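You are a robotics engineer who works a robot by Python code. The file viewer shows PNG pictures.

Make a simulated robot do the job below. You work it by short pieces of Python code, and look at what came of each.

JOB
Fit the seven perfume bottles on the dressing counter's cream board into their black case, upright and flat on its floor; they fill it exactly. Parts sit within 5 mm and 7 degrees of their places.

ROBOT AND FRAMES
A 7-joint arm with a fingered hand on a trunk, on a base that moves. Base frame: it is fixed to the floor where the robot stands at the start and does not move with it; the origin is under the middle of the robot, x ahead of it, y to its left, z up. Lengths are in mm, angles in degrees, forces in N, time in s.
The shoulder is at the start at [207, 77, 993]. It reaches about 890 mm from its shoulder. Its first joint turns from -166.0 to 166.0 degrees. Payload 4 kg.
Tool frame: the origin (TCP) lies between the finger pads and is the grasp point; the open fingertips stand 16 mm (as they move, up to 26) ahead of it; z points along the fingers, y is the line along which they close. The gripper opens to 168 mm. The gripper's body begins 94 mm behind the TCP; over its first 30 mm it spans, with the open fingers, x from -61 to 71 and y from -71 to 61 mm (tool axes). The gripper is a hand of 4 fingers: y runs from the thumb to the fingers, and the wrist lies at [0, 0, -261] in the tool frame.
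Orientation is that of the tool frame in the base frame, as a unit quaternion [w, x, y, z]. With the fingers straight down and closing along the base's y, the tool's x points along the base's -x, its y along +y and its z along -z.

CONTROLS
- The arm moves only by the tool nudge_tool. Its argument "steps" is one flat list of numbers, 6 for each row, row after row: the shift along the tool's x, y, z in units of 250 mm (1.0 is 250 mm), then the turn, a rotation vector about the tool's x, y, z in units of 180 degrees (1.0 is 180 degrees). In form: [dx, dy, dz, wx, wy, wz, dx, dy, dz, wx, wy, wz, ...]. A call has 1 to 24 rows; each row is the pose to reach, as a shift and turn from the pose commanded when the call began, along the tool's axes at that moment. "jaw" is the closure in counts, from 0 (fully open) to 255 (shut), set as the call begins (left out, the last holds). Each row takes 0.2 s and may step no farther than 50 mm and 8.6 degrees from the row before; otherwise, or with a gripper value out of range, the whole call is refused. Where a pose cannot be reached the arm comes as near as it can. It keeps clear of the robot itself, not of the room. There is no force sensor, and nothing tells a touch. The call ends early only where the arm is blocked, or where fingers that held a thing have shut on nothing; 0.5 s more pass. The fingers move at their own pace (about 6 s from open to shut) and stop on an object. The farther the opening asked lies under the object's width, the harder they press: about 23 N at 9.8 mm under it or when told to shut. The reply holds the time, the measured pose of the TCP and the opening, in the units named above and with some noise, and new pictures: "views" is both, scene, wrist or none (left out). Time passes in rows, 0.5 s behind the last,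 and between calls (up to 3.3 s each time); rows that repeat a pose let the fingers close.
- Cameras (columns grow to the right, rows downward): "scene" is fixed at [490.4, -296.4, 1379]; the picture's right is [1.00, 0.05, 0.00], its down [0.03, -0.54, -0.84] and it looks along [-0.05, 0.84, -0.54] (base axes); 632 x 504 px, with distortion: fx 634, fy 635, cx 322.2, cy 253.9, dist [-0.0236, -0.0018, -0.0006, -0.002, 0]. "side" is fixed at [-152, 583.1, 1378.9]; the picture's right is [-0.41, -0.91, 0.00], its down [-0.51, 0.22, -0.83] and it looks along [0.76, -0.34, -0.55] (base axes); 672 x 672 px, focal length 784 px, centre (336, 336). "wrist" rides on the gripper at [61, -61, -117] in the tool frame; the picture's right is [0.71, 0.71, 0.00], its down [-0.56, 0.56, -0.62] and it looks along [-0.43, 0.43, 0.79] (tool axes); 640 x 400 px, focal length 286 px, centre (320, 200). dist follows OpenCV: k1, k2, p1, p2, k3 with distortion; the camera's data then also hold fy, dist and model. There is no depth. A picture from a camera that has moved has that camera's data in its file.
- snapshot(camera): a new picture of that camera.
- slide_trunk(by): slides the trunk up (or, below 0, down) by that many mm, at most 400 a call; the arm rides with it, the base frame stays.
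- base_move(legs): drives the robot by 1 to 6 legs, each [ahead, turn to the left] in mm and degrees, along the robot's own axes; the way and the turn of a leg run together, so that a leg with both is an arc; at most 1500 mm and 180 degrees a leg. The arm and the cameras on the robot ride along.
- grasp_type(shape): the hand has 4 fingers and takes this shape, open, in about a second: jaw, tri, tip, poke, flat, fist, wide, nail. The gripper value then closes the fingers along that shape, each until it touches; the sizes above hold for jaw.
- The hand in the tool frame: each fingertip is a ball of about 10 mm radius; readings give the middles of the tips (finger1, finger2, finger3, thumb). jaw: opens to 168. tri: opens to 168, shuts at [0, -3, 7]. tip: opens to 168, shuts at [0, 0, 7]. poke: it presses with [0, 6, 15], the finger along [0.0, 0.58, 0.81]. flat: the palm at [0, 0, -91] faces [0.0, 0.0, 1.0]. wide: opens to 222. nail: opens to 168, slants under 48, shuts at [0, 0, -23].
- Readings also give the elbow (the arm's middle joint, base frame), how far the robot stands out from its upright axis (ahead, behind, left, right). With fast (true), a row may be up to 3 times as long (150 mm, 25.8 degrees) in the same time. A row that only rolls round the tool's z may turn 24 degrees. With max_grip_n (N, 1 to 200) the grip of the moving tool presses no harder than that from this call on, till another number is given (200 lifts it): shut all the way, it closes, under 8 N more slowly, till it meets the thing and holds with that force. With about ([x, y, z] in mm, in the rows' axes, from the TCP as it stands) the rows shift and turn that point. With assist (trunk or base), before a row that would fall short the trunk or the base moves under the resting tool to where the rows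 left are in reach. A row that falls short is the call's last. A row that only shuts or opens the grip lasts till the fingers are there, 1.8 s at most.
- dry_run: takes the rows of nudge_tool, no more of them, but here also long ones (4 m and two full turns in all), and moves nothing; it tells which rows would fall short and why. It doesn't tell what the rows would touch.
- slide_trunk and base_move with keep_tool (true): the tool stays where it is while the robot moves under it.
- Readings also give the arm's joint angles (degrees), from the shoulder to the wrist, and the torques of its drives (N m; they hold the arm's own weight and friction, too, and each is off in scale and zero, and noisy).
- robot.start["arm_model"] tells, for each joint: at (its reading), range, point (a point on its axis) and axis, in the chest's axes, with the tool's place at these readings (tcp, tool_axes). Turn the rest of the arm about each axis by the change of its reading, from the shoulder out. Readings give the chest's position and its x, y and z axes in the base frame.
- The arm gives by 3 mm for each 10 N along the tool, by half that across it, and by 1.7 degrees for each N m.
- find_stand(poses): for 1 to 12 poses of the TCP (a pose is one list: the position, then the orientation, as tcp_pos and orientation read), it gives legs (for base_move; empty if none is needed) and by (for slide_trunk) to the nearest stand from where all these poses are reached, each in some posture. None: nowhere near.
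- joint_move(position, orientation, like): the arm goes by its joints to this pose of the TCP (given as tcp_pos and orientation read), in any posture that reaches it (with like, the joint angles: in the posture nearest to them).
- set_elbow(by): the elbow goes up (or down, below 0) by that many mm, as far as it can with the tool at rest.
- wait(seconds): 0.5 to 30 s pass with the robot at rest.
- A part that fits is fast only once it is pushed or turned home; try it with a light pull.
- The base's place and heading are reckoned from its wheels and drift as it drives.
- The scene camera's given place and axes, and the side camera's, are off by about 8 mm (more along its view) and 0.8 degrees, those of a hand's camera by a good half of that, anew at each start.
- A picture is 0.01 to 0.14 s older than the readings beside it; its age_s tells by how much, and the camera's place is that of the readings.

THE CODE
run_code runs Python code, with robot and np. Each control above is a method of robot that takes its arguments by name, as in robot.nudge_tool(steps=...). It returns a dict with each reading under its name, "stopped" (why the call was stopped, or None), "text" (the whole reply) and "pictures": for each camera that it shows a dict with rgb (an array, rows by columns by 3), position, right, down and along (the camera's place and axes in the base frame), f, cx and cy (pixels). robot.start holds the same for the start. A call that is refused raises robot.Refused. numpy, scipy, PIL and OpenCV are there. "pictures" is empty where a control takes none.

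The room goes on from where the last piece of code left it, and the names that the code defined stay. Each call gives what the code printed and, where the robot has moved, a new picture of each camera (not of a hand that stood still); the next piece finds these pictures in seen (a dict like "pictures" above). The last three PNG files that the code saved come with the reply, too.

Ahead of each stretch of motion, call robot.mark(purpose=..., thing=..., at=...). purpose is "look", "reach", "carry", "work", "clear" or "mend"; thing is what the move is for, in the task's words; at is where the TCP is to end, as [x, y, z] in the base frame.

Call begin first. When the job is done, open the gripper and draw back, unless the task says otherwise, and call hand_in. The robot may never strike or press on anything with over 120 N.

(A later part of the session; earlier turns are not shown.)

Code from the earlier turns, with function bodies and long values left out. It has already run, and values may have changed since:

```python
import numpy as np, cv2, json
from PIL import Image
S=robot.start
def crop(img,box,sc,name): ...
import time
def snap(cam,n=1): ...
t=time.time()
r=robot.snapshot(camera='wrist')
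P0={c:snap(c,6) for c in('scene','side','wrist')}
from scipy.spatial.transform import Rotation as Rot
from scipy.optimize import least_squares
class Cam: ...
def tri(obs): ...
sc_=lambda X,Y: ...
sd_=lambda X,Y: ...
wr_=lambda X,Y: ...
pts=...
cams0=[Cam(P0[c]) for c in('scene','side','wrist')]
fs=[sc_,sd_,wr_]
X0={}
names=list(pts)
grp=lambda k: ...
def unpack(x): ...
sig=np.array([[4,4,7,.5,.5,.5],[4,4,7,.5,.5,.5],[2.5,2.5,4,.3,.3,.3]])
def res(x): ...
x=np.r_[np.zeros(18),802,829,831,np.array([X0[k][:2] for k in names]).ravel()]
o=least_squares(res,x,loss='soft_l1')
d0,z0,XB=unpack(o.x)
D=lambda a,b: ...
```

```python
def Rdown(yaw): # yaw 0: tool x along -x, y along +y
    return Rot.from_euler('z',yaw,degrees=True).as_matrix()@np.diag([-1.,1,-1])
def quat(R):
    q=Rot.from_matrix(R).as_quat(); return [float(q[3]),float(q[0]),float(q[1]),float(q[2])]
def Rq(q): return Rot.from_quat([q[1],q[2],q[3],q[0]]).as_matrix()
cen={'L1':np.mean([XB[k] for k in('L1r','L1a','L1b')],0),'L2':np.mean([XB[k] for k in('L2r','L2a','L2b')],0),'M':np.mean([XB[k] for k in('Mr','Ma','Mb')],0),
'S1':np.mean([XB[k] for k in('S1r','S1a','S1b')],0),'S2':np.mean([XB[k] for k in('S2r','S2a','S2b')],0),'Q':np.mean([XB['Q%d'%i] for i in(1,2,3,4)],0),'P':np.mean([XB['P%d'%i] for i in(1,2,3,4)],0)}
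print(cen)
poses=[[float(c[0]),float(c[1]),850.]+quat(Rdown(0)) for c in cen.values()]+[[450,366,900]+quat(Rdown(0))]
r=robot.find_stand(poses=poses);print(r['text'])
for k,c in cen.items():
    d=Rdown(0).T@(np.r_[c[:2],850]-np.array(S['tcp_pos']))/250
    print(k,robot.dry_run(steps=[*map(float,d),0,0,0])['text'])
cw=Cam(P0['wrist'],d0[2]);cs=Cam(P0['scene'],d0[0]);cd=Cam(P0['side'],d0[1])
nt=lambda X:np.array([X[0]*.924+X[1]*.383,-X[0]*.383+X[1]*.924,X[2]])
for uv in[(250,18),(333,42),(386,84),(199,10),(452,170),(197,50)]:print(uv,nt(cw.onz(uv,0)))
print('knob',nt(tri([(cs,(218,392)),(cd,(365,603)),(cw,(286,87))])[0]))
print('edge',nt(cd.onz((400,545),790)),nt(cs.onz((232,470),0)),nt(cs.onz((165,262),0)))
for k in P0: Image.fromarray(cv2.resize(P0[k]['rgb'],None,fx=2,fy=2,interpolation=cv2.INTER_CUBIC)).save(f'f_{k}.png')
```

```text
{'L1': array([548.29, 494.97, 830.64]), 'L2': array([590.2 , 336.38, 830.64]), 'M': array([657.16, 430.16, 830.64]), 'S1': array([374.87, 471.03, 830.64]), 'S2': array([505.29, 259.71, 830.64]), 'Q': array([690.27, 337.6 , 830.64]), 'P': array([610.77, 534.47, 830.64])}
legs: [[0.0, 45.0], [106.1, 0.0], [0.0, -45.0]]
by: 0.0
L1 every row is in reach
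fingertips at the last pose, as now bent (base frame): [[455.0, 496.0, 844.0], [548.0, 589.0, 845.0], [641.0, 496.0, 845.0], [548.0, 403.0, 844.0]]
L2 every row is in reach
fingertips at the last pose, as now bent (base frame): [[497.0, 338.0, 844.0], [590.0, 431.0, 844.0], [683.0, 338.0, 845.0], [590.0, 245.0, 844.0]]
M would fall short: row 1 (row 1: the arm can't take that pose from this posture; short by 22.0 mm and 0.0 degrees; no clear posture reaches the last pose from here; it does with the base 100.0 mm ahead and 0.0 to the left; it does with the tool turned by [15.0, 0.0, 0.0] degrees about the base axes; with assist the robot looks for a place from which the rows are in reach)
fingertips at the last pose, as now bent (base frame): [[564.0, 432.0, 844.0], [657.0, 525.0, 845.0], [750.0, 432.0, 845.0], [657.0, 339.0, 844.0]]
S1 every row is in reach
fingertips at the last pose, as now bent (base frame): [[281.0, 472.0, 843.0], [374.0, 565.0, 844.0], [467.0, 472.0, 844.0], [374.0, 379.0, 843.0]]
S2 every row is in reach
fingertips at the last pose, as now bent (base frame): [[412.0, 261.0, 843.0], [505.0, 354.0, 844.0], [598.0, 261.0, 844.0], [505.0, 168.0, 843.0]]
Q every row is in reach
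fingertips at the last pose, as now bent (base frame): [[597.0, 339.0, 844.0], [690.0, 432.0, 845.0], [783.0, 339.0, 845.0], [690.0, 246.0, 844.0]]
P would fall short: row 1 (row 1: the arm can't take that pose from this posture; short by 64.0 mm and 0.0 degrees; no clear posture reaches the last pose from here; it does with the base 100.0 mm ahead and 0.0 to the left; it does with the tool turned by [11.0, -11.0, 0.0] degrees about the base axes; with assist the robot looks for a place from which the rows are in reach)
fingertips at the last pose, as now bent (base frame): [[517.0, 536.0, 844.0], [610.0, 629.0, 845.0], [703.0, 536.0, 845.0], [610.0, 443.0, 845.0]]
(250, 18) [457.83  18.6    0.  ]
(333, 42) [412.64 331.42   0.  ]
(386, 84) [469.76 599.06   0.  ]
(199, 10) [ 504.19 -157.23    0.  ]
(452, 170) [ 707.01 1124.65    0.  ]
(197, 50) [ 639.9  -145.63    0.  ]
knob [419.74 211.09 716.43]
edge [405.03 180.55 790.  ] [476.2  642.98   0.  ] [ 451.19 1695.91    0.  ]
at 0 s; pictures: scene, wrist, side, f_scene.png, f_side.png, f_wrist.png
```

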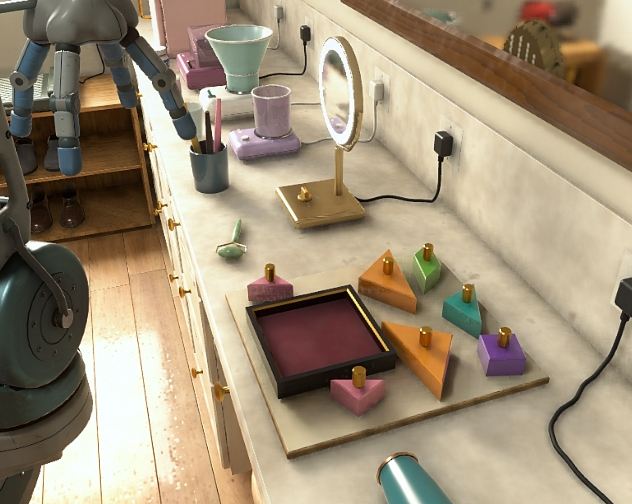

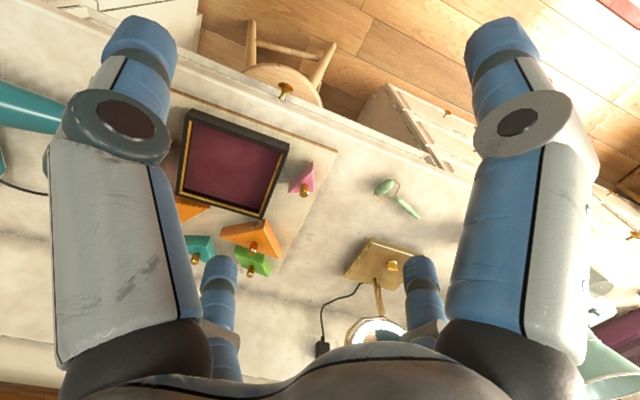

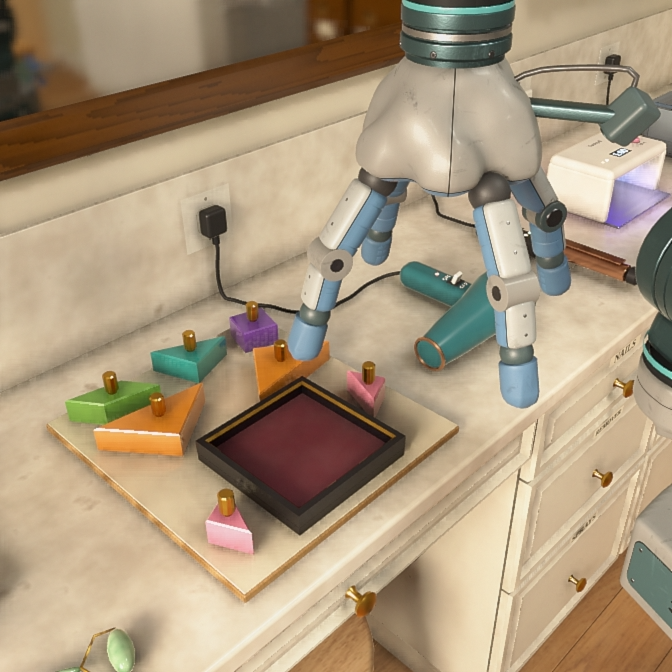

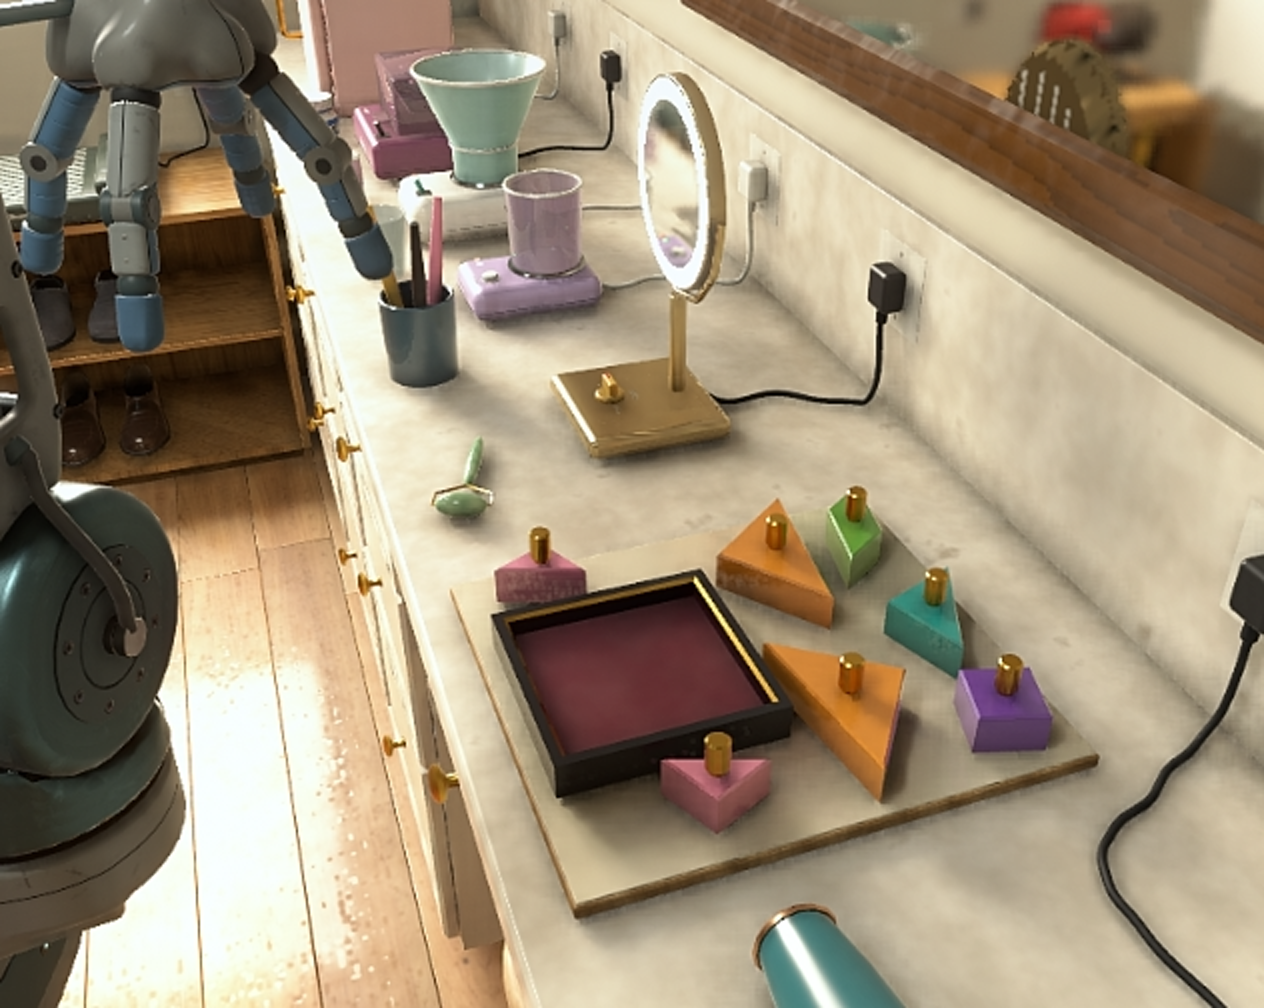

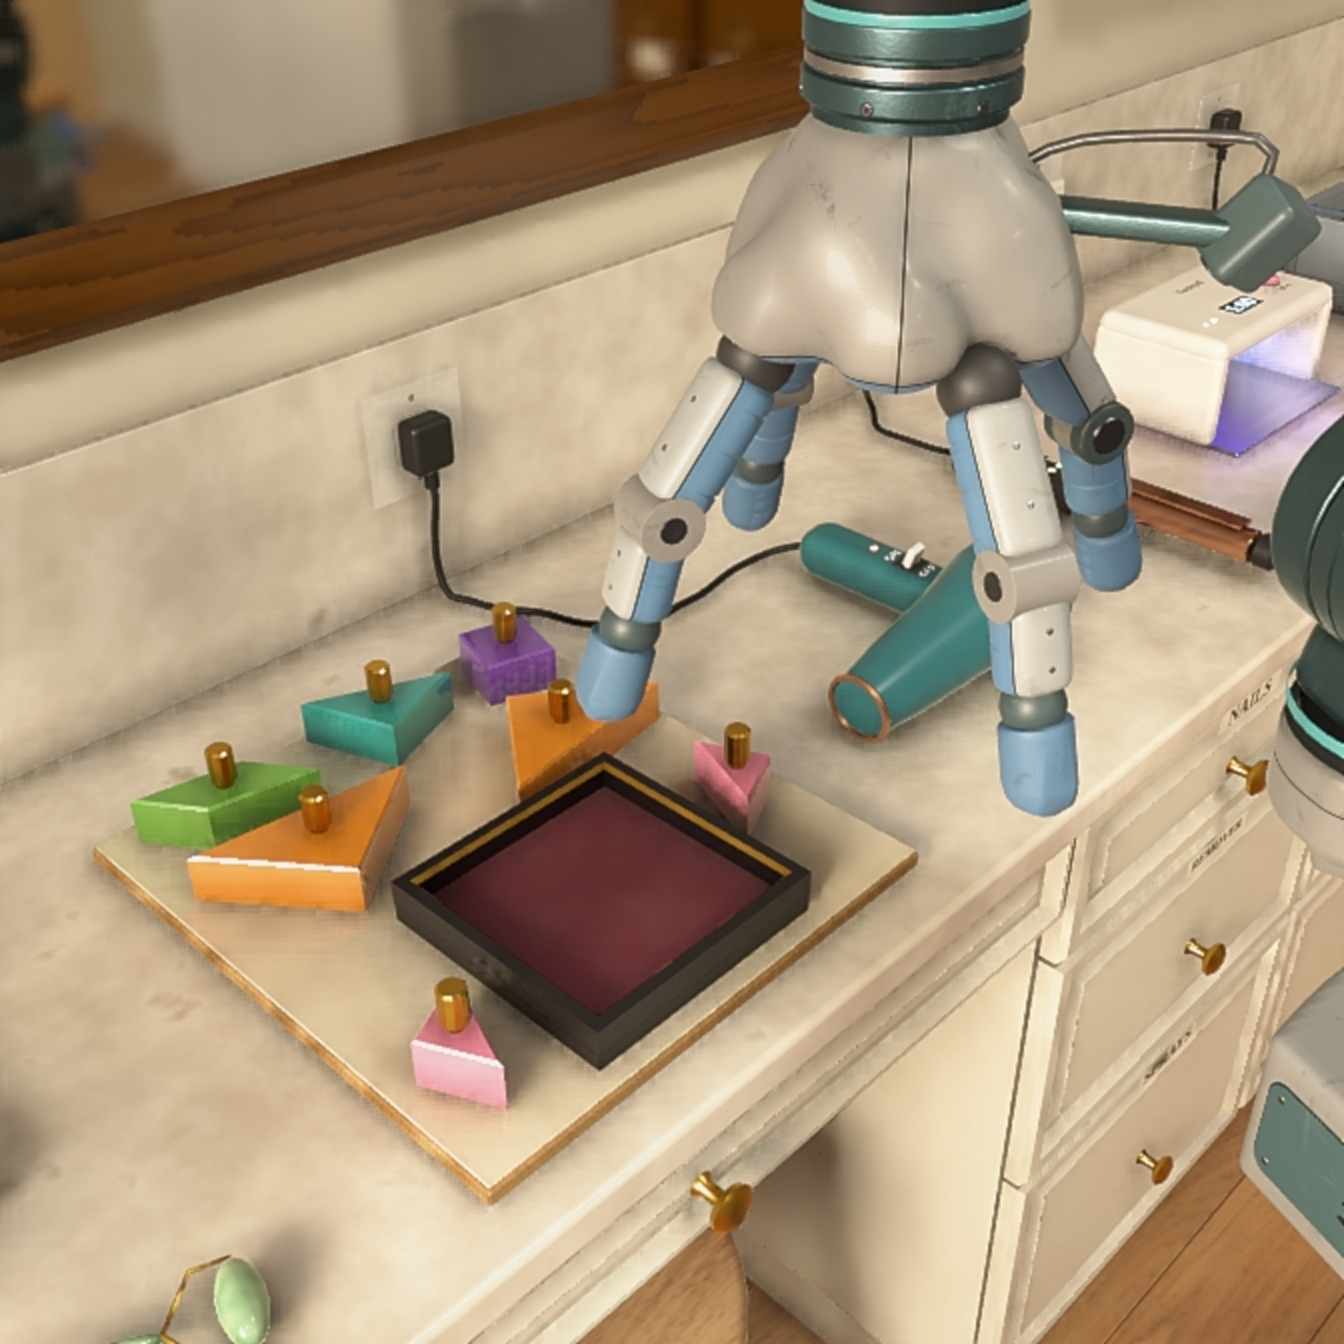

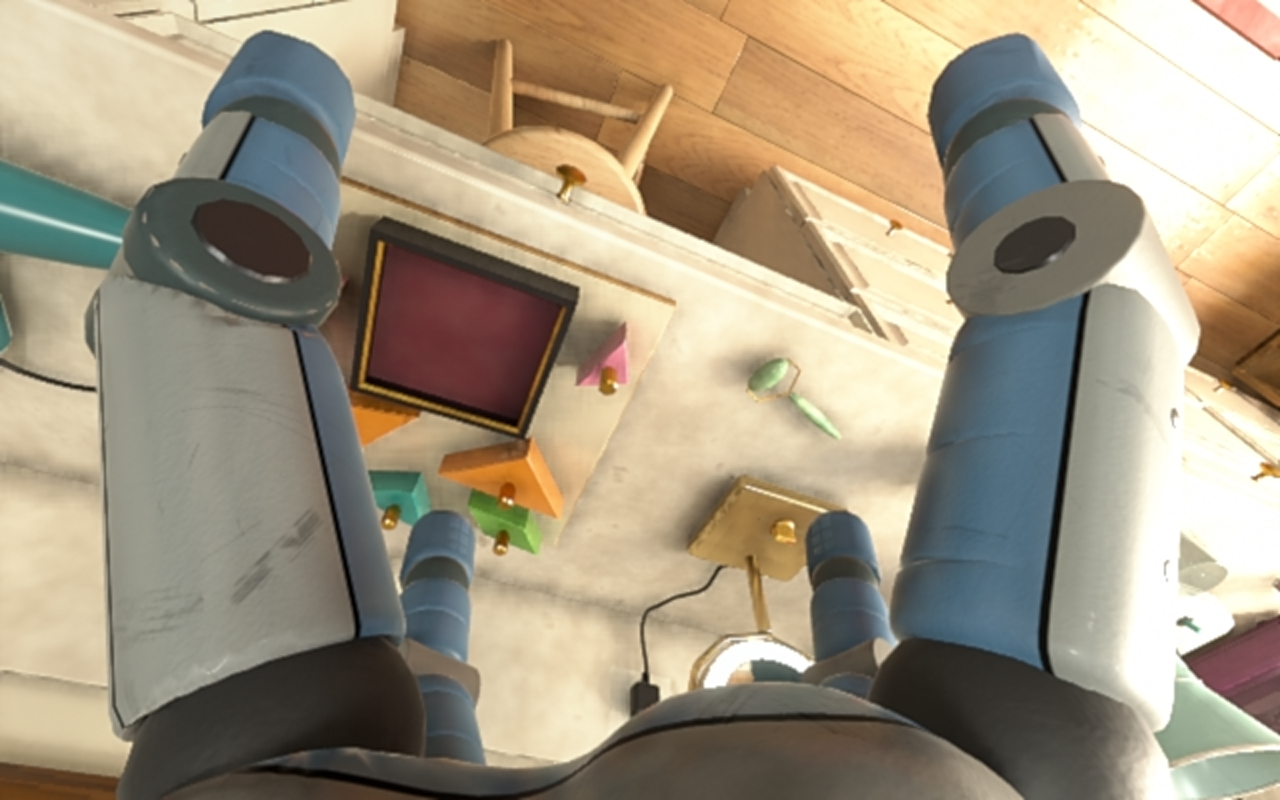

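```python
for z in(0,150,250,400,600,700,800):
    print(z,'side box corner',cd.onz((622,585),z),cd.onz((636,527),z),'wrist top',[cw.onz((u,0),z)[:2] for u in(210,320,450)],'scene',cs.onz((40,500),z)[:2])
am=S['arm_model']
AX=np.array(am['axis']);PT=np.array(am['point']);Q0=np.array(am['at']);RG=np.array(am['range'])
def fk(q,cp=None,ca=None,allp=False):
    T=np.eye(4);ps=[]
    for i in range(7):
        ps.append((T@np.r_[PT[i],1])[:3])
        R=Rot.from_rotvec(AX[i]/np.linalg.norm(AX[i])*np.radians(q[i]-Q0[i])).as_matrix()
        M=np.eye(4);M[:3,:3]=R;M[:3,3]=PT[i]-R@PT[i];T=T@M
    p=(T@np.r_[am['tcp'],1])[:3];R=T[:3,:3]@np.array(am['tool_axes']).T;ps=np.array(ps)
    if cp is not None:
        C=np.array(ca).T;p=cp+C@p;R=C@R;ps=cp+ps@C.T
    return (p,R,ps) if allp else (p,R)
print(fk(S['joint angles'],S['chest position'],S['chest axes'],True))
print(fk([0,0,0,0,0,0,0],S['chest position'],S['chest axes'],True))
```

```text
0 side box corner [ 623.96 -417.03    0.  ] [ 741.62 -559.62    0.  ] wrist top [array([471.98,  59.77]), array([196.13, 335.34]), array([-130.98,  662.1 ])] scene [-274.04  662.93]
150 side box corner [ 539.48 -307.81  150.  ] [ 644.34 -434.88  150.  ] wrist top [array([433.93,  87.48]), array([191.49, 329.66]), array([-95.99, 616.84])] scene [-190.54  559.14]
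250 side box corner [ 483.17 -234.99  250.  ] [ 579.48 -351.71  250.  ] wrist top [array([408.55, 105.95]), array([188.4 , 325.88]), array([-72.66, 586.66])] scene [-134.87  489.96]
400 side box corner [ 398.69 -125.77  400.  ] [ 482.21 -226.97  400.  ] wrist top [array([370.49, 133.66]), array([183.76, 320.2 ]), array([-37.66, 541.4 ])] scene [-51.37 386.18]
600 side box corner [286.06  19.87 600.  ] [352.5  -60.65 600.  ] wrist top [array([319.75, 170.61]), array([177.58, 312.63]), array([  9.  , 481.04])] scene [ 59.97 247.8 ]
700 side box corner [229.75  92.68 700.  ] [287.65  22.51 700.  ] wrist top [array([294.38, 189.09]), array([174.49, 308.85]), array([ 32.32, 450.86])] scene [115.64 178.61]
800 side box corner [173.43 165.5  800.  ] [222.8  105.67 800.  ] wrist top [array([269.  , 207.56]), array([171.4 , 305.07]), array([ 55.65, 420.69])] scene [171.31 109.42]
(array([ 208.15,  352.76, 1117.19]), array([[-1.  , -0.  ,  0.01],
       [-0.  ,  1.  , -0.  ],
       [-0.01, -0.  , -1.  ]]), array([[  60.91,    0.38,  913.29],
       [ 205.65,   81.7 ,  993.21],
       [ 205.68,   81.71, 1073.02],
       [ 204.91,   76.71, 1337.75],
       [ 237.47,  285.06, 1376.98],
       [ 205.6 ,  352.82, 1377.94],
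       [ 206.2 ,  352.75, 1307.93]]))
(array([ 226.96,    0.37, 1882.46]), array([[-0., -1., -0.],
       [ 1., -0., -0.],
       [ 0., -0.,  1.]]), array([[  60.91,    0.38,  913.29],
       [ 226.93,    0.46,  993.21],
       [ 226.95,    0.43, 1073.02],
       [ 262.91,    0.44, 1335.35],
       [ 226.99,    0.42, 1546.81],
       [ 227.01,    0.38, 1621.7 ],
       [ 227.02,    0.47, 1691.72]]))
at 0 s; pictures: none, as the robot has not moved
```

```python
lib=r'''
import numpy as np, cv2
from scipy.spatial import ConvexHull
from scipy.ndimage import map_coordinates, gaussian_filter
s2=np.sqrt(2)
def _tri(h): return np.array([[2*h/3,0],[-h/3,h],[-h/3,-h]])
NOM={'L':_tri(2),'M':_tri(s2),'S':_tri(1),'Q':np.array([[1,1],[-1,1],[-1,-1],[1,-1]])/s2,'P':np.array([[1.5,-.5],[.5,.5],[-1.5,.5],[-.5,-.5]])}
def inset(P,g):
    e=np.roll(P,-1,0)-P;n=np.c_[-e[:,1],e[:,0]]/np.linalg.norm(e,axis=1)[:,None];m=np.roll(n,1,0)
    return P+g*(n+m)/(1+(n*m).sum(1))[:,None]
def ring(P,z): return np.c_[P,np.full(len(P),z)]
SQ=np.array([[1,1],[-1,1],[-1,-1],[1,-1.]])
NC=16;CI=np.c_[np.cos(np.arange(NC)*2*np.pi/NC),np.sin(np.arange(NC)*2*np.pi/NC)]
def outline(k,G): return inset(NOM[k]*G['L'][0]/4,G['g'][0]+G['g'+k][0])
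def verts(obj,G):
    if obj=='case':
        wo,hc,wc,wi,hi,hf=G['cs']
        return np.vstack([ring(SQ*wo,0),ring(SQ*wo,hc),ring(SQ*wc,hc),ring(SQ*wi,hi),ring(SQ*wi,hf)])
    if obj=='board':
        return ring(SQ*G['bs'],0)
    k=obj[0];hp,bv,z0=G['ps'];rc,hk=G['cap'];P=outline(k,G);c=G['c'+k]
    return np.vstack([ring(P,z0),ring(P,hp-bv),ring(inset(P,bv),hp),ring(c+CI*rc,hp+1),ring(c+CI*rc,hp+hk-1.3),ring(c+CI*(rc-1.3),hp+hk)])
def pose(key,G):
    p=G[key]
    R=Rot.from_rotvec(np.radians([p[4],p[5],0])).as_matrix()@Rot.from_euler('z',p[2],degrees=True).as_matrix()
    z=G['zb'][0]+p[3]+(G['cs'][5] if '@c' in key else 0)
    return R,np.array([p[0],p[1],z])
def wverts(obj,key,G):
    R,t=pose(key,G);return verts(obj,G)@R.T+t
def vcam(v,G):
    c=Cam(v['pic'],G['d_'+v['cam']])
    if v.get('e'):
        e=G[v['e']];Re=Rot.from_rotvec(np.radians(e[3:])).as_matrix();o=np.array(v['tcp'])
        c.t=o+Re@(c.t-o)+e[:3];c.R=Re@c.R
    return c
def prism_edges(V,o,n,eye,inner):
    fr=lambda a,b,c:np.dot(np.cross(V[b]-V[a],V[c]-V[a]),eye-V[a])>0
    side=[fr(o+i,o+(i+1)%n,o+n+i) for i in range(n)];bev=[fr(o+n+i,o+n+(i+1)%n,o+2*n+i) for i in range(n)]
    E=[]
    for i in range(n):
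        j=(i+1)%n
        if side[i] and inner:E.append((o+i,o+j,'bot'))
        if side[i]!=bev[i]:E.append((o+n+i,o+n+j,'sh'))
        if not bev[i]:E.append((o+2*n+i,o+2*n+j,'top'))
        if side[i]!=side[i-1]:E.append((o+i,o+n+i,'v'))
        elif side[i] and inner:E.append((o+i,o+n+i,'vi'))
    return E
def edges(obj,V,eye):
    if obj=='board':return [(i,(i+1)%4,'b') for i in range(4)]
    if obj=='case':
        E=[];fr=lambda a,b,c:np.dot(np.cross(V[b]-V[a],V[c]-V[a]),eye-V[a])/np.linalg.norm(np.cross(V[b]-V[a],V[c]-V[a]))/np.linalg.norm(eye-V[a])
        side=[fr(i,(i+1)%4,4+i)>0 for i in range(4)]
        for i in range(4):
            j=(i+1)%4
            E.append((i,j,'ob') if side[i] else (4+i,4+j,'ot'))
            if side[i]!=side[i-1]:E.append((i,4+i,'ov'))
            ch=fr(8+i,8+j,12+i);iw=fr(12+i,12+j,16+i)
            if ch<-.03:E.append((8+i,8+j,'ct'))
            if ch>.3:E+=[(8+i,8+j,'g1'),(12+i,12+j,'g2')]
            if iw>.15:E.append((16+i,16+j,'fl'))
        return E
    n=len(NOM[obj[0]])
    return prism_edges(V,0,n,eye,True)+[(a,b,'cap') for a,b,_ in prism_edges(V,3*n,NC,eye,False)]
def bodies(obj,V):
    if obj=='board':return []
    if obj=='case':return [ConvexHull(V[[r*4+k for r in range(5) for k in(i,(i+1)%4)]]).equations for i in range(4)]
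    n=len(NOM[obj[0]]);return [ConvexHull(V[:3*n]).equations,ConvexHull(V[3*n:]).equations]
def blocked(X,eye,H,grow):
    a=X@H[:,:3].T+H[:,3]-grow;b=(eye-X)@H[:,:3].T
    with np.errstate(all='ignore'):t=-a/b
    lo=np.where(b<0,t,-np.inf).max(1);hi=np.where(b>0,t,np.inf).min(1)
    return np.maximum(lo,0)<np.minimum(hi,1)
def samples(v,G,step=3):
    c=vcam(v,G);W={o:wverts(o,k,G) for o,k in v['objs'].items()};B={o:bodies(o,W[o]) for o in W};out={}
    h,w=v['pic']['rgb'].shape[:2]
    for o,V in W.items():
        if o in v.get('skip',()):continue
        I=[];J=[];Sx=[];K=[]
        for i,j,k in edges(o,V,c.t):
            if min((V[i]-c.t)@c.R[:,2],(V[j]-c.t)@c.R[:,2])<20:l=300
            else:l=min(600,np.linalg.norm(c.proj(V[i])-c.proj(V[j])))
            ss=[.5] if l<9 else np.linspace(3/l,1-3/l,int((l-6)/step)+1)
            for s in ss:I.append(i);J.append(j);Sx.append(s);K.append(k)
        I,J,Sx,K=map(np.array,(I,J,Sx,K));X=V[I]+(V[J]-V[I])*Sx[:,None]
        uv=c.proj(X);T=c.proj(X+(V[J]-V[I])*1e-3)-uv;T/=np.linalg.norm(T,axis=1)[:,None]
        ok=((X-c.t)@c.R[:,2]>20)&(uv[:,0]>5)&(uv[:,0]<w-5)&(uv[:,1]>5)&(uv[:,1]<h-5)
        for o2 in B:
            for H in B[o2]:
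                ok&=~blocked(X,c.t,H,-.03)
                if o2!=o: ok&=~blocked(X+(c.t-X)/np.linalg.norm(c.t-X,axis=1)[:,None]*4,c.t,H,1.5)
        if v.get('mask') is not None:
            ok&=v['mask'][np.clip(uv[:,1],0,h-1).astype(int),np.clip(uv[:,0],0,w-1).astype(int)]==0
        if ok.any():out[o]=dict(I=I[ok],J=J[ok],s=Sx[ok],K=K[ok],uv=uv[ok],T=T[ok],N=np.c_[T[ok,1],-T[ok,0]])
    return out
def match(v,G,rng=2.5,thr=7):
    if 'im' not in v:v['im']=gaussian_filter(v['pic']['rgb'].astype(np.float32),(.5,.5,0))
    out={};ds=np.arange(-rng-.75,rng+.76,.25)
    for o,m in samples(v,G).items():
        p=m['uv'][:,None,None]+m['N'][:,None,None]*ds[None,:,None,None]+m['T'][:,None,None]*np.array([-1.,0,1])[None,None,:,None]-.5
        pr=np.stack([cv2.remap(v['im'],p[:,:,k,0].astype(np.float32),p[:,:,k,1].astype(np.float32),cv2.INTER_CUBIC) for k in range(3)]).mean(0)
        g=np.linalg.norm(pr[:,4:]-pr[:,:-4],axis=2);dd=ds[2:-2]
        pk=np.zeros_like(g,bool);pk[:,1:-1]=(g[:,1:-1]>=g[:,2:])&(g[:,1:-1]>g[:,:-2])
        sc=g*pk*np.exp(-.5*(dd/rng)**2);k=np.clip(sc.argmax(1),1,len(dd)-2);r=np.arange(len(k))
        a,b,c=g[r,k-1],g[r,k],g[r,k+1];d=dd[k]+.25*np.clip(.5*(a-c)/(a-2*b+c-1e-9),-1,1)
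        ok=(sc[r,k]>0)&(b>thr);m['tg']=m['uv']+m['N']*d[:,None];m['w']=np.clip(b/35,0,1)*np.where(m['K']=='b',.3,1)
        if ok.any():out[o]={a_:b_[ok] for a_,b_ in m.items()}
    v['m']=out
def vres(v,G,raw=False,cache=None):
    c=vcam(v,G);R={}
    for o,m in v['m'].items():
        key=v['objs'][o]
        if cache is None:V=wverts(o,key,G)
        else:
            if key not in cache:cache[key]=wverts(o,key,G)
            V=cache[key]
        X=V[m['I']]+(V[m['J']]-V[m['I']])*m['s'][:,None]
        R[o]=((c.proj(X)-m['tg'])*m['N']).sum(1)
    if raw:return R
    return np.concatenate(list(R.values())) if R else np.zeros(0)
def fit(views,G,PR,free,rngs=(3,2,1.5,1.5),verbose=True):
    idx=[(k,i) for k in free for i in range(len(G[k])) if PR[k][1][i]>0]
    mu=np.array([PR[k][0][i] for k,i in idx]);sg=np.array([PR[k][1][i] for k,i in idx])
    for rng in rngs:
        for v in views:match(v,G,rng)
        A=np.diag(1/sg**2);x0=np.array([G[k][i] for k,i in idx]);base={}
        r0=[vres(v,G,cache=base) for v in views];Js=[np.zeros((len(r),len(idx))) for r in r0]
        for n,(k,i) in enumerate(idx):
            G[k][i]+=1e-3;loc=('@' in k) or k[:2] in('d_','e_');ca={a:b for a,b in base.items() if a!=k} if loc else {}
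            for v,r,J in zip(views,r0,Js):
                if not loc or k=='d_'+v['cam'] or k==v.get('e') or k in v['objs'].values():J[:,n]=(vres(v,G,cache=ca)-r)/1e-3
            G[k][i]-=1e-3
        r=np.concatenate(r0);J=np.vstack(Js);w0=np.concatenate([m['w']*v.get('wt',1) for v in views for m in v['m'].values()]);dx=np.zeros(len(idx))
        for it in range(8):
            e=r+J@dx;w=w0/.6**2/(1+(e/max(.4,rng/(2+it)))**2)
            H=A+J.T@(J*w[:,None]);dx=-np.linalg.solve(H,J.T@(w*r)+A@(x0-mu))
        for n,(k,i) in enumerate(idx):G[k][i]+=dx[n]
    sd=np.sqrt(np.diag(np.linalg.inv(H)));SD={k:np.zeros(len(G[k])) for k in free}
    for n,(k,i) in enumerate(idx):SD[k][i]=sd[n]
    if verbose:print('n',len(e),'med|e|',np.median(abs(e)).round(3))
    return SD
def overlay(v,G,box,sc,name,dots=True):
    x0,y0,x1,y1=box;im=cv2.resize(v['pic']['rgb'][y0:y1,x0:x1],None,fx=sc,fy=sc,interpolation=cv2.INTER_CUBIC)
    if v.get('mask') is not None:
        mk=cv2.resize(v['mask'][y0:y1,x0:x1],None,fx=sc,fy=sc,interpolation=cv2.INTER_NEAREST)
        cv2.drawContours(im,cv2.findContours(mk,cv2.RETR_LIST,cv2.CHAIN_APPROX_SIMPLE)[0],-1,(255,0,0),1)
    for o,m in samples(v,G).items():
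        for p in m['uv']:cv2.circle(im,tuple(int(round(a)) for a in((p-[x0,y0])*sc-.5)*16),20,(0,255,255),-1,cv2.LINE_AA,4)
    Image.fromarray(im).save(name)
'''
exec(lib)
G={};PR={}
def addp(k,val,sig,mu=None):
    G[k]=np.array(val,float).reshape(-1).copy();PR[k]=((G[k] if mu is None else np.array(mu,float)).copy(),np.broadcast_to(np.array(sig,float),G[k].shape).copy())
addp('L',140,5);addp('g',.8,2);addp('zb',800.1,10);addp('ps',[31,1.3,0],[3,.5,1]);addp('cap',[7.5,24],3)
addp('cs',[79,28,73,70.5,23,8],3);addp('bs',[174.7,161.7],3)
for k in 'LMSQP':addp('g'+k,0,.1);addp('c'+k,[0,0],[1.5,0] if k in 'LMS' else 0)
for i,c in enumerate(('scene','side','wrist')):addp('d_'+c,d0[i],sig[i],np.zeros(6))
yaw0={'L1':195.3,'L2':30,'M':178,'S1':94,'S2':-87.5,'Q':5,'P':101}
for k in cen:addp(k+'@0',[*cen[k][:2],yaw0[k],0,0,0],[30,30,10,0,0,0])
addp('case@0',[450.2,366.3,22.7,0,0,0],[30,30,10,0,0,0]);addp('board@0',[525.7,397.8,22.7,0,0,0],[30,30,10,0,0,0])
where={k:k+'@0' for k in list(cen)+['case','board']}
V0=[dict(cam=c,pic=P0[c],objs=dict(where)) for c in('scene','side','wrist')]
def polymask(shape,polys):
    m=np.zeros(shape[:2],np.uint8)
    for p in polys:cv2.fillPoly(m,[np.array(p,np.int32)],255)
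    return m
V0[1]['mask']=polymask((672,672),[[(286,280),(286,350),(297,364),(320,362),(335,320),(345,280)]])
V0[2]['mask']=polymask((400,640),[[(0,0),(182,0),(180,70),(173,110),(174,160),(170,168),(190,250),(198,290),(200,255),(240,250),(245,400),(0,400)]])
t=time.time();SD=fit(V0,G,PR,list(G),rngs=(3,3,2,1.5,1.5));print(time.time()-t)
for k in G:print(k,G[k],SD[k])
overlay(V0[0],G,(210,220,570,470),4,'c1.png');overlay(V0[1],G,(30,280,480,620),3,'c2.png');overlay(V0[2],G,(150,80,370,300),5,'c3.png')
```

```text
n 2554 med|e| 0.111
0.9243936538696289
L [139.05] [1.59]
g [0.58] [0.23]
zb [800.38] [3.18]
ps [31.4   1.89  0.9 ] [0.45 0.43 0.22]
cap [ 7.51 25.32] [0.09 0.42]
cs [79.56 27.11 72.74 69.79 24.31 11.94] [0.46 0.28 0.43 0.42 0.27 0.25]
bs [175.81 161.33] [1.03 0.93]
gL [-0.02] [0.09]
cL [0.23 0.  ] [0.23 0.  ]
gM [-0.] [0.07]
cM [0.04 0.  ] [0.36 0.  ]
gS [-0.01] [0.09]
cS [-0.24  0.  ] [0.19 0.  ]
gQ [0.05] [0.08]
cQ [0. 0.] [0. 0.]
gP [-0.02] [0.08]
cP [0. 0.] [0. 0.]
d_scene [ 1.8   0.47  9.   -0.06  0.15  0.34] [2.95 2.46 4.35 0.07 0.17 0.11]
d_side [-2.06 -3.1  -3.83  0.12 -0.53  0.5 ] [2.7  2.33 3.77 0.06 0.16 0.11]
d_wrist [-0.26 -2.02 -2.33 -0.07  0.01  0.06] [2.07 1.9  2.64 0.1  0.17 0.16]
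L1@0 [550.47 498.39 194.52   0.     0.     0.  ] [2.98 2.82 0.24 0.   0.   0.  ]
L2@0 [591.83 338.35  30.66   0.     0.     0.  ] [3.   2.65 0.26 0.   0.   0.  ]
M@0 [659.23 433.57 177.74   0.     0.     0.  ] [3.35 2.87 0.32 0.   0.   0.  ]
S1@0 [376.13 473.21  92.69   0.     0.     0.  ] [2.45 2.54 0.48 0.   0.   0.  ]
S2@0 [506.53 261.44 -87.28   0.     0.     0.  ] [2.64 2.5  0.47 0.   0.   0.  ]
Q@0 [692.12 340.77   5.63   0.     0.     0.  ] [3.42 2.84 0.51 0.   0.   0.  ]
P@0 [613.03 538.63 101.02   0.     0.     0.  ] [3.27 3.02 0.38 0.   0.   0.  ]
case@0 [451.59 368.76  22.53   0.     0.     0.  ] [2.53 2.45 0.19 0.   0.   0.  ]
board@0 [527.82 400.87  22.49   0.     0.     0.  ] [2.81 2.61 0.19 0.   0.   0.  ]
at 0 s; pictures: c1.png, c2.png, c3.png
```

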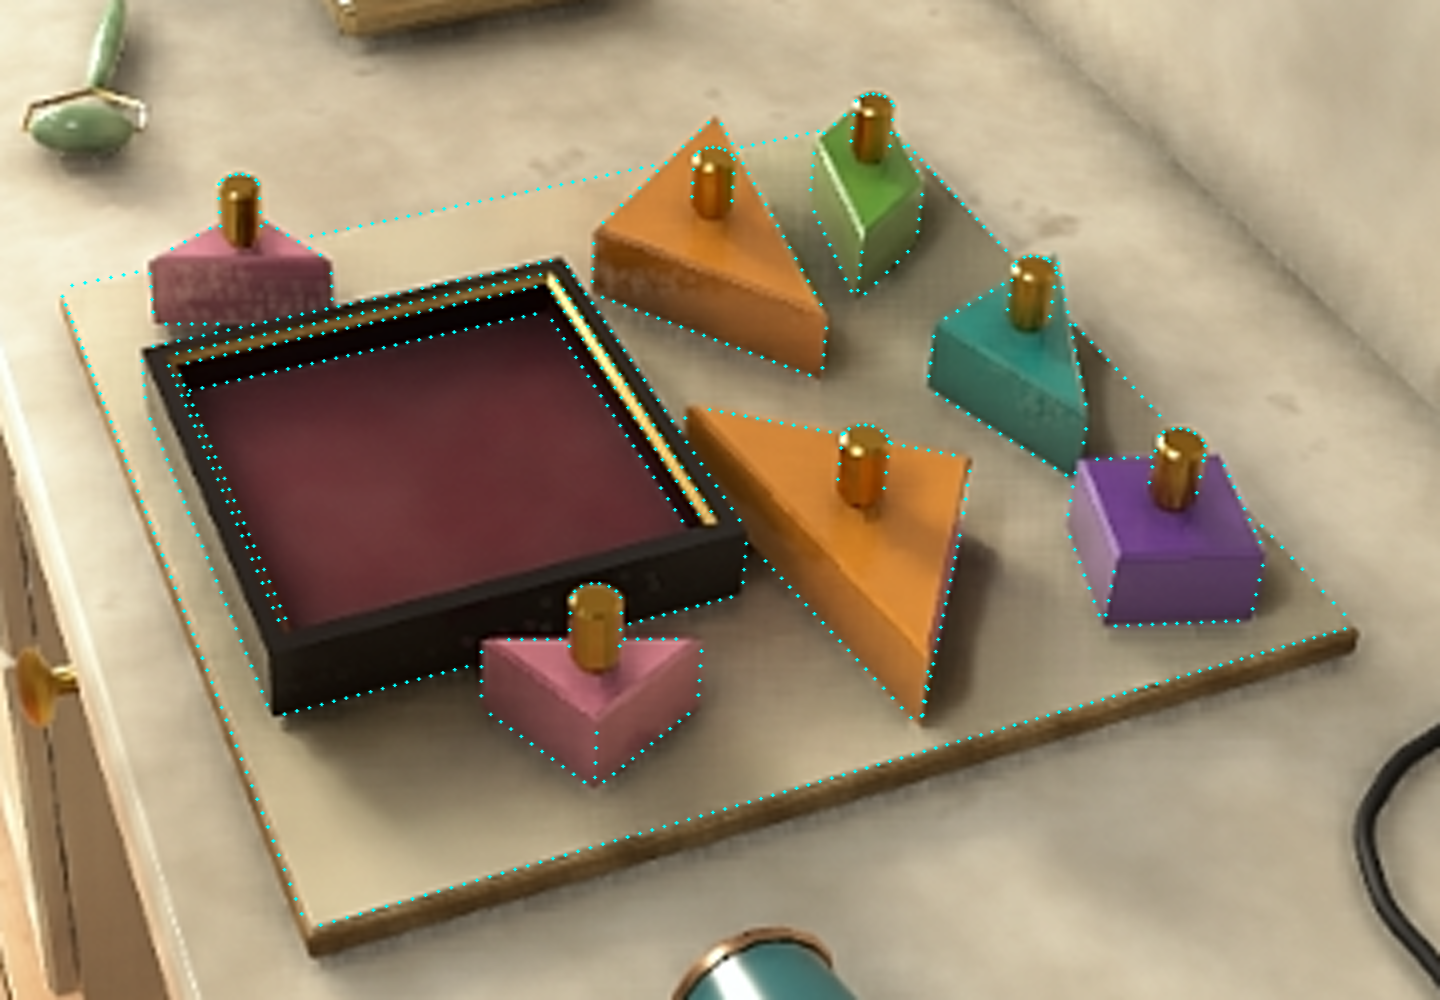

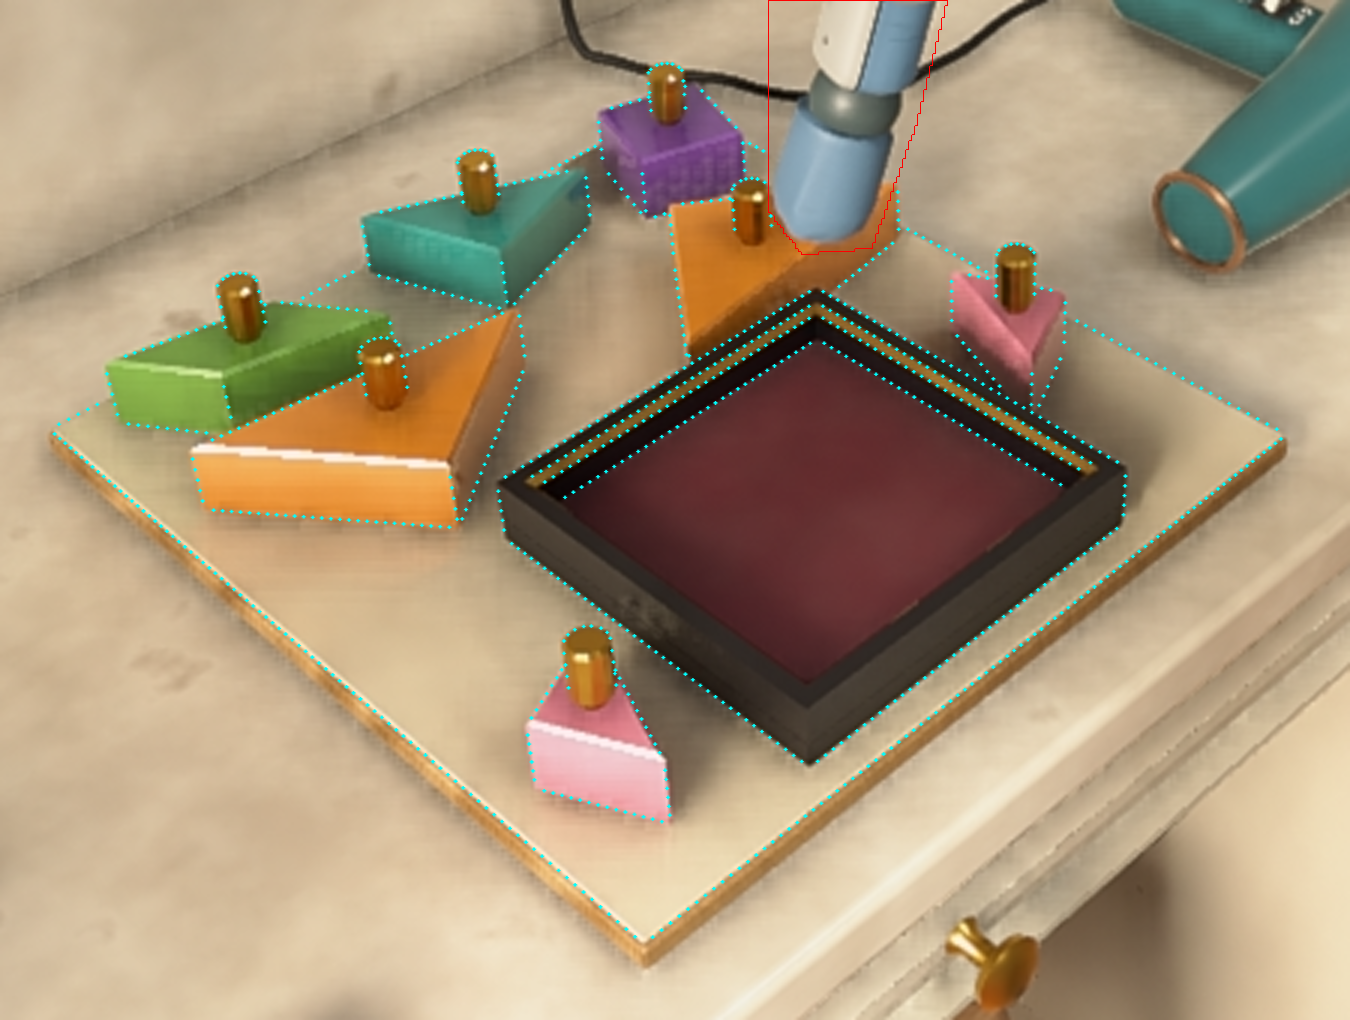

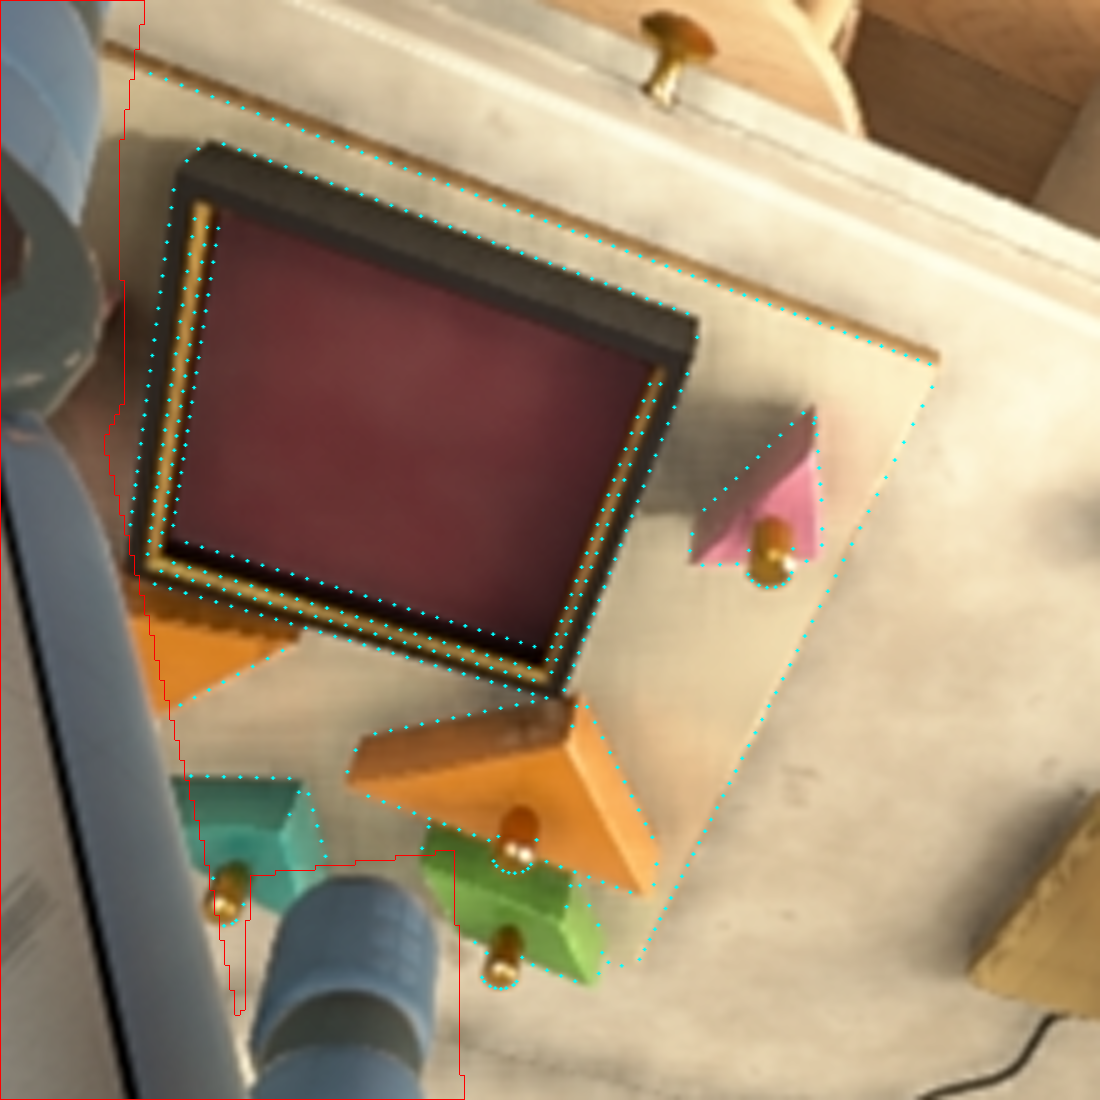

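```python
cs=Cam(P0['scene'],G['d_scene']);cd=Cam(P0['side'],G['d_side']);cw=Cam(P0['wrist'],G['d_wrist'])
print('wall',nt(cs.onz((500,260),792)),nt(cd.onz((100,350),792)),'plug',nt(tri([(cs,(630,298)),(cd,(213,220))])[0]),'mirror',nt(tri([(cs,(339,150)),(cw,(382,316))])[0]))
robot.mark(purpose='reach',thing='large orange perfume bottle',at=[550,498,851])
r=robot.base_move(legs=[[110,26]]);print(r['text'])
```

```text
wall [917.46 272.24 792.  ] [914.04 198.96 792.  ] plug [904.5  -3.  912.7] mirror [736.53 551.85 902.53]
time_s: 1.9
tcp_pos: [146.8, 439.0, 1115.9]
orientation: [-0.003, -0.23, 0.973, 0.001]
gripper_width: 167.8
shape: jaw
fingertips: [[92.6, -0.1, 6.6], [0.1, 93.2, 7.1], [-93.0, -0.3, 7.1], [-0.2, -92.8, 6.5]]
joint angles: [-29.1, -52.0, -8.9, 98.0, -33.8, 90.9, 24.8]
joint torques: [0.19, 0.13, -6.28, -5.93, -0.15, -0.01, 0.02]
elbow: [254.0, 185.5, 1337.0]
trunk travel left (down, up): [-556.0, 34.0]
robot x, y, heading: [107.0, 25.7, 26.6]
stands out: [327.0, 256.0, 457.0, 267.0]
chest position: [117.2, 29.5, 1074.6]
chest axes: [[0.8939, 0.448, -0.0128], [-0.4481, 0.894, 0.0001], [0.0115, 0.0056, 0.9999]]
at 2 s; pictures: scene, wrist, side
```

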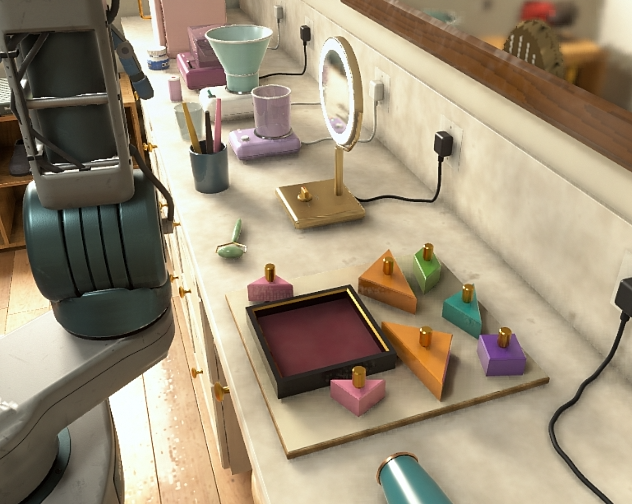

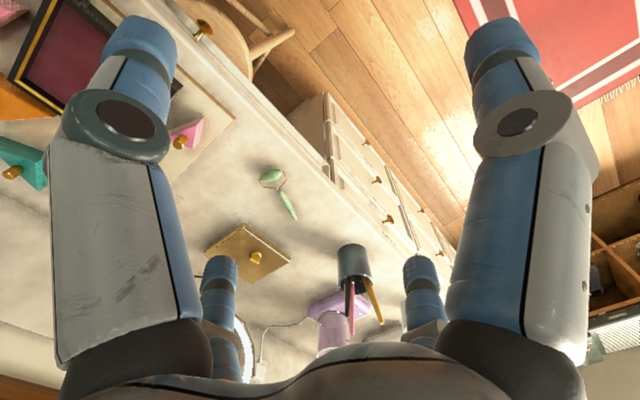

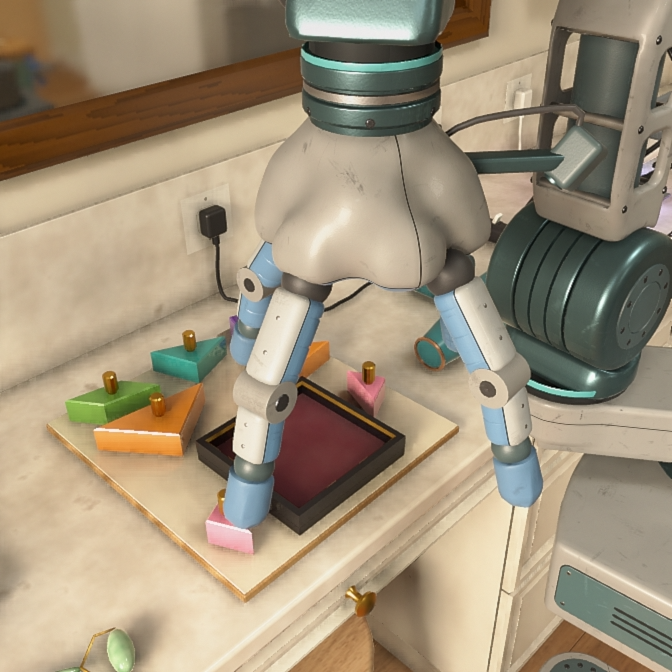

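```python
last=r
P1={c:snap(c,3) for c in('scene','side','wrist')};R1=r
from scipy.ndimage import gaussian_filter1d
CMD=dict(p=np.array(r['tcp_pos']),yaw=26.6,tilt=np.zeros(2))
def Rc(yaw,tilt): return Rot.from_rotvec(np.radians([tilt[0],tilt[1],0])).as_matrix()@Rdown(yaw)
def plan(p,yaw=None,tilt=None,via=(),n=None,speed=130,rnd=12,turn=(0,1)):
    yaw=CMD['yaw'] if yaw is None else yaw; tilt=CMD['tilt'] if tilt is None else np.array(tilt,float)
    W=np.array([CMD['p'],*via,p],float);l=np.r_[0,np.cumsum(np.linalg.norm(np.diff(W,axis=0),axis=1)+1e-6)]
    N=400;s=np.linspace(0,l[-1],N);C=np.stack([np.interp(s,l,W[:,i]) for i in range(3)],1)
    if len(via):
        E=np.vstack([2*C[0]-C[:0:-1],C,2*C[-1]-C[-2::-1]]);C=gaussian_filter1d(E,rnd/(l[-1]/N),axis=0)[N-1:2*N-1]
    if n is None:n=int(np.clip(np.ceil(max(l[-1]/speed/.2+2,abs(yaw-CMD['yaw'])*1.55/8.2/(turn[1]-turn[0]))),2,24))
    R0=Rc(CMD['yaw'],CMD['tilt']);rows=[]
    for i in range(1,n+1):
        t=i/n;u=t*t*(3-2*t);q=np.array([np.interp(u*l[-1],s,C[:,k]) for k in range(3)]);w=np.clip((u-turn[0])/(turn[1]-turn[0]),0,1)
        R=Rc(CMD['yaw']+(yaw-CMD['yaw'])*w,CMD['tilt']+(tilt-CMD['tilt'])*w)
        rows.append(np.r_[R0.T@(q-CMD['p'])/250,Rot.from_matrix(R0.T@R).as_rotvec()/np.pi])
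    return np.array(rows),dict(p=np.array(p,float),yaw=float(yaw),tilt=tilt.copy())
def ytilt(q):
    R=Rq(q)@np.diag([-1.,1,-1]);z=R[:,2]
    return np.degrees(np.arctan2(R[1,0]-R[0,1],R[0,0]+R[1,1])),np.degrees([-z[1],z[0]])
LOG=[]
def show(r):
    y,t=ytilt(r['orientation'])
    print('t',r['time_s'],'stop',r['stopped'],'tcp',r['tcp_pos'],'yaw %.2f'%y,'tilt',t,'| cmd',CMD['p'],round(CMD['yaw'],2),CMD['tilt'],'| w',r['gripper_width'],r['fingertips'])
    print('  q',r['joint angles'],'tq',r['joint torques'],'chest',r['chest position'],r['robot x, y, heading'])
def go(p,jaw=None,grip=None,**k):
    global last
    rows,new=plan(p,**k);a={}
    if jaw is not None:a['jaw']=int(jaw)
    if grip is not None:a['max_grip_n']=grip
    r=robot.nudge_tool(steps=[float(x) for x in rows.ravel()],**a);CMD.update(new);last=r;LOG.append((dict(CMD),r));show(r)
    if r['stopped']:print(r['text']);raise RuntimeError('stopped')
    return r
def dry(p,**k):
    return robot.dry_run(steps=[float(x) for x in plan(p,**k)[0].ravel()])['text']
for k in('P','M','Q'):print(k,dry([*G[k+'@0'][:2],905],yaw=-20))
tg=[*G['L1@0'][:2],900]
tx=dry(tg,yaw=-30,via=[[520,494,965]],rnd=40,n=24);print(tx)
if tx.startswith('every'):
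    go(tg,yaw=-30,via=[[520,494,965]],rnd=40,n=24,jaw=205)
```

```text
P every row is in reach
fingertips at the last pose, as now bent (base frame): [[525.0, 572.0, 899.0], [644.0, 627.0, 899.0], [700.0, 508.0, 899.0], [580.0, 452.0, 898.0]]
M every row is in reach
fingertips at the last pose, as now bent (base frame): [[571.0, 467.0, 898.0], [690.0, 522.0, 899.0], [746.0, 403.0, 898.0], [627.0, 347.0, 898.0]]
Q every row is in reach
fingertips at the last pose, as now bent (base frame): [[604.0, 374.0, 898.0], [723.0, 429.0, 898.0], [779.0, 310.0, 898.0], [659.0, 255.0, 897.0]]
every row is in reach
fingertips at the last pose, as now bent (base frame): [[469.0, 546.0, 893.0], [596.0, 580.0, 894.0], [630.0, 453.0, 893.0], [503.0, 419.0, 893.0]]
t 7.7 stop None tcp [550.5, 499.1, 901.2] yaw -30.02 tilt [0.25 0.05] | cmd [550.47 498.39 900.  ] -30.0 [0. 0.] | w 32.1 [[25.7, 0.2, 7.2], [0.3, 25.8, 7.2], [-25.5, 0.1, 7.1], [-0.3, -26.5, 7.2]]
  q [-33.3, 14.8, 28.2, 93.4, 0.3, 57.6, -15.0] tq [-0.41, 0.37, -13.83, -5.53, -0.2, 0.02, 0.03] chest [117.1, 29.4, 1074.5] [107.0, 25.7, 26.6]
at 8 s; pictures: scene, wrist, side
```

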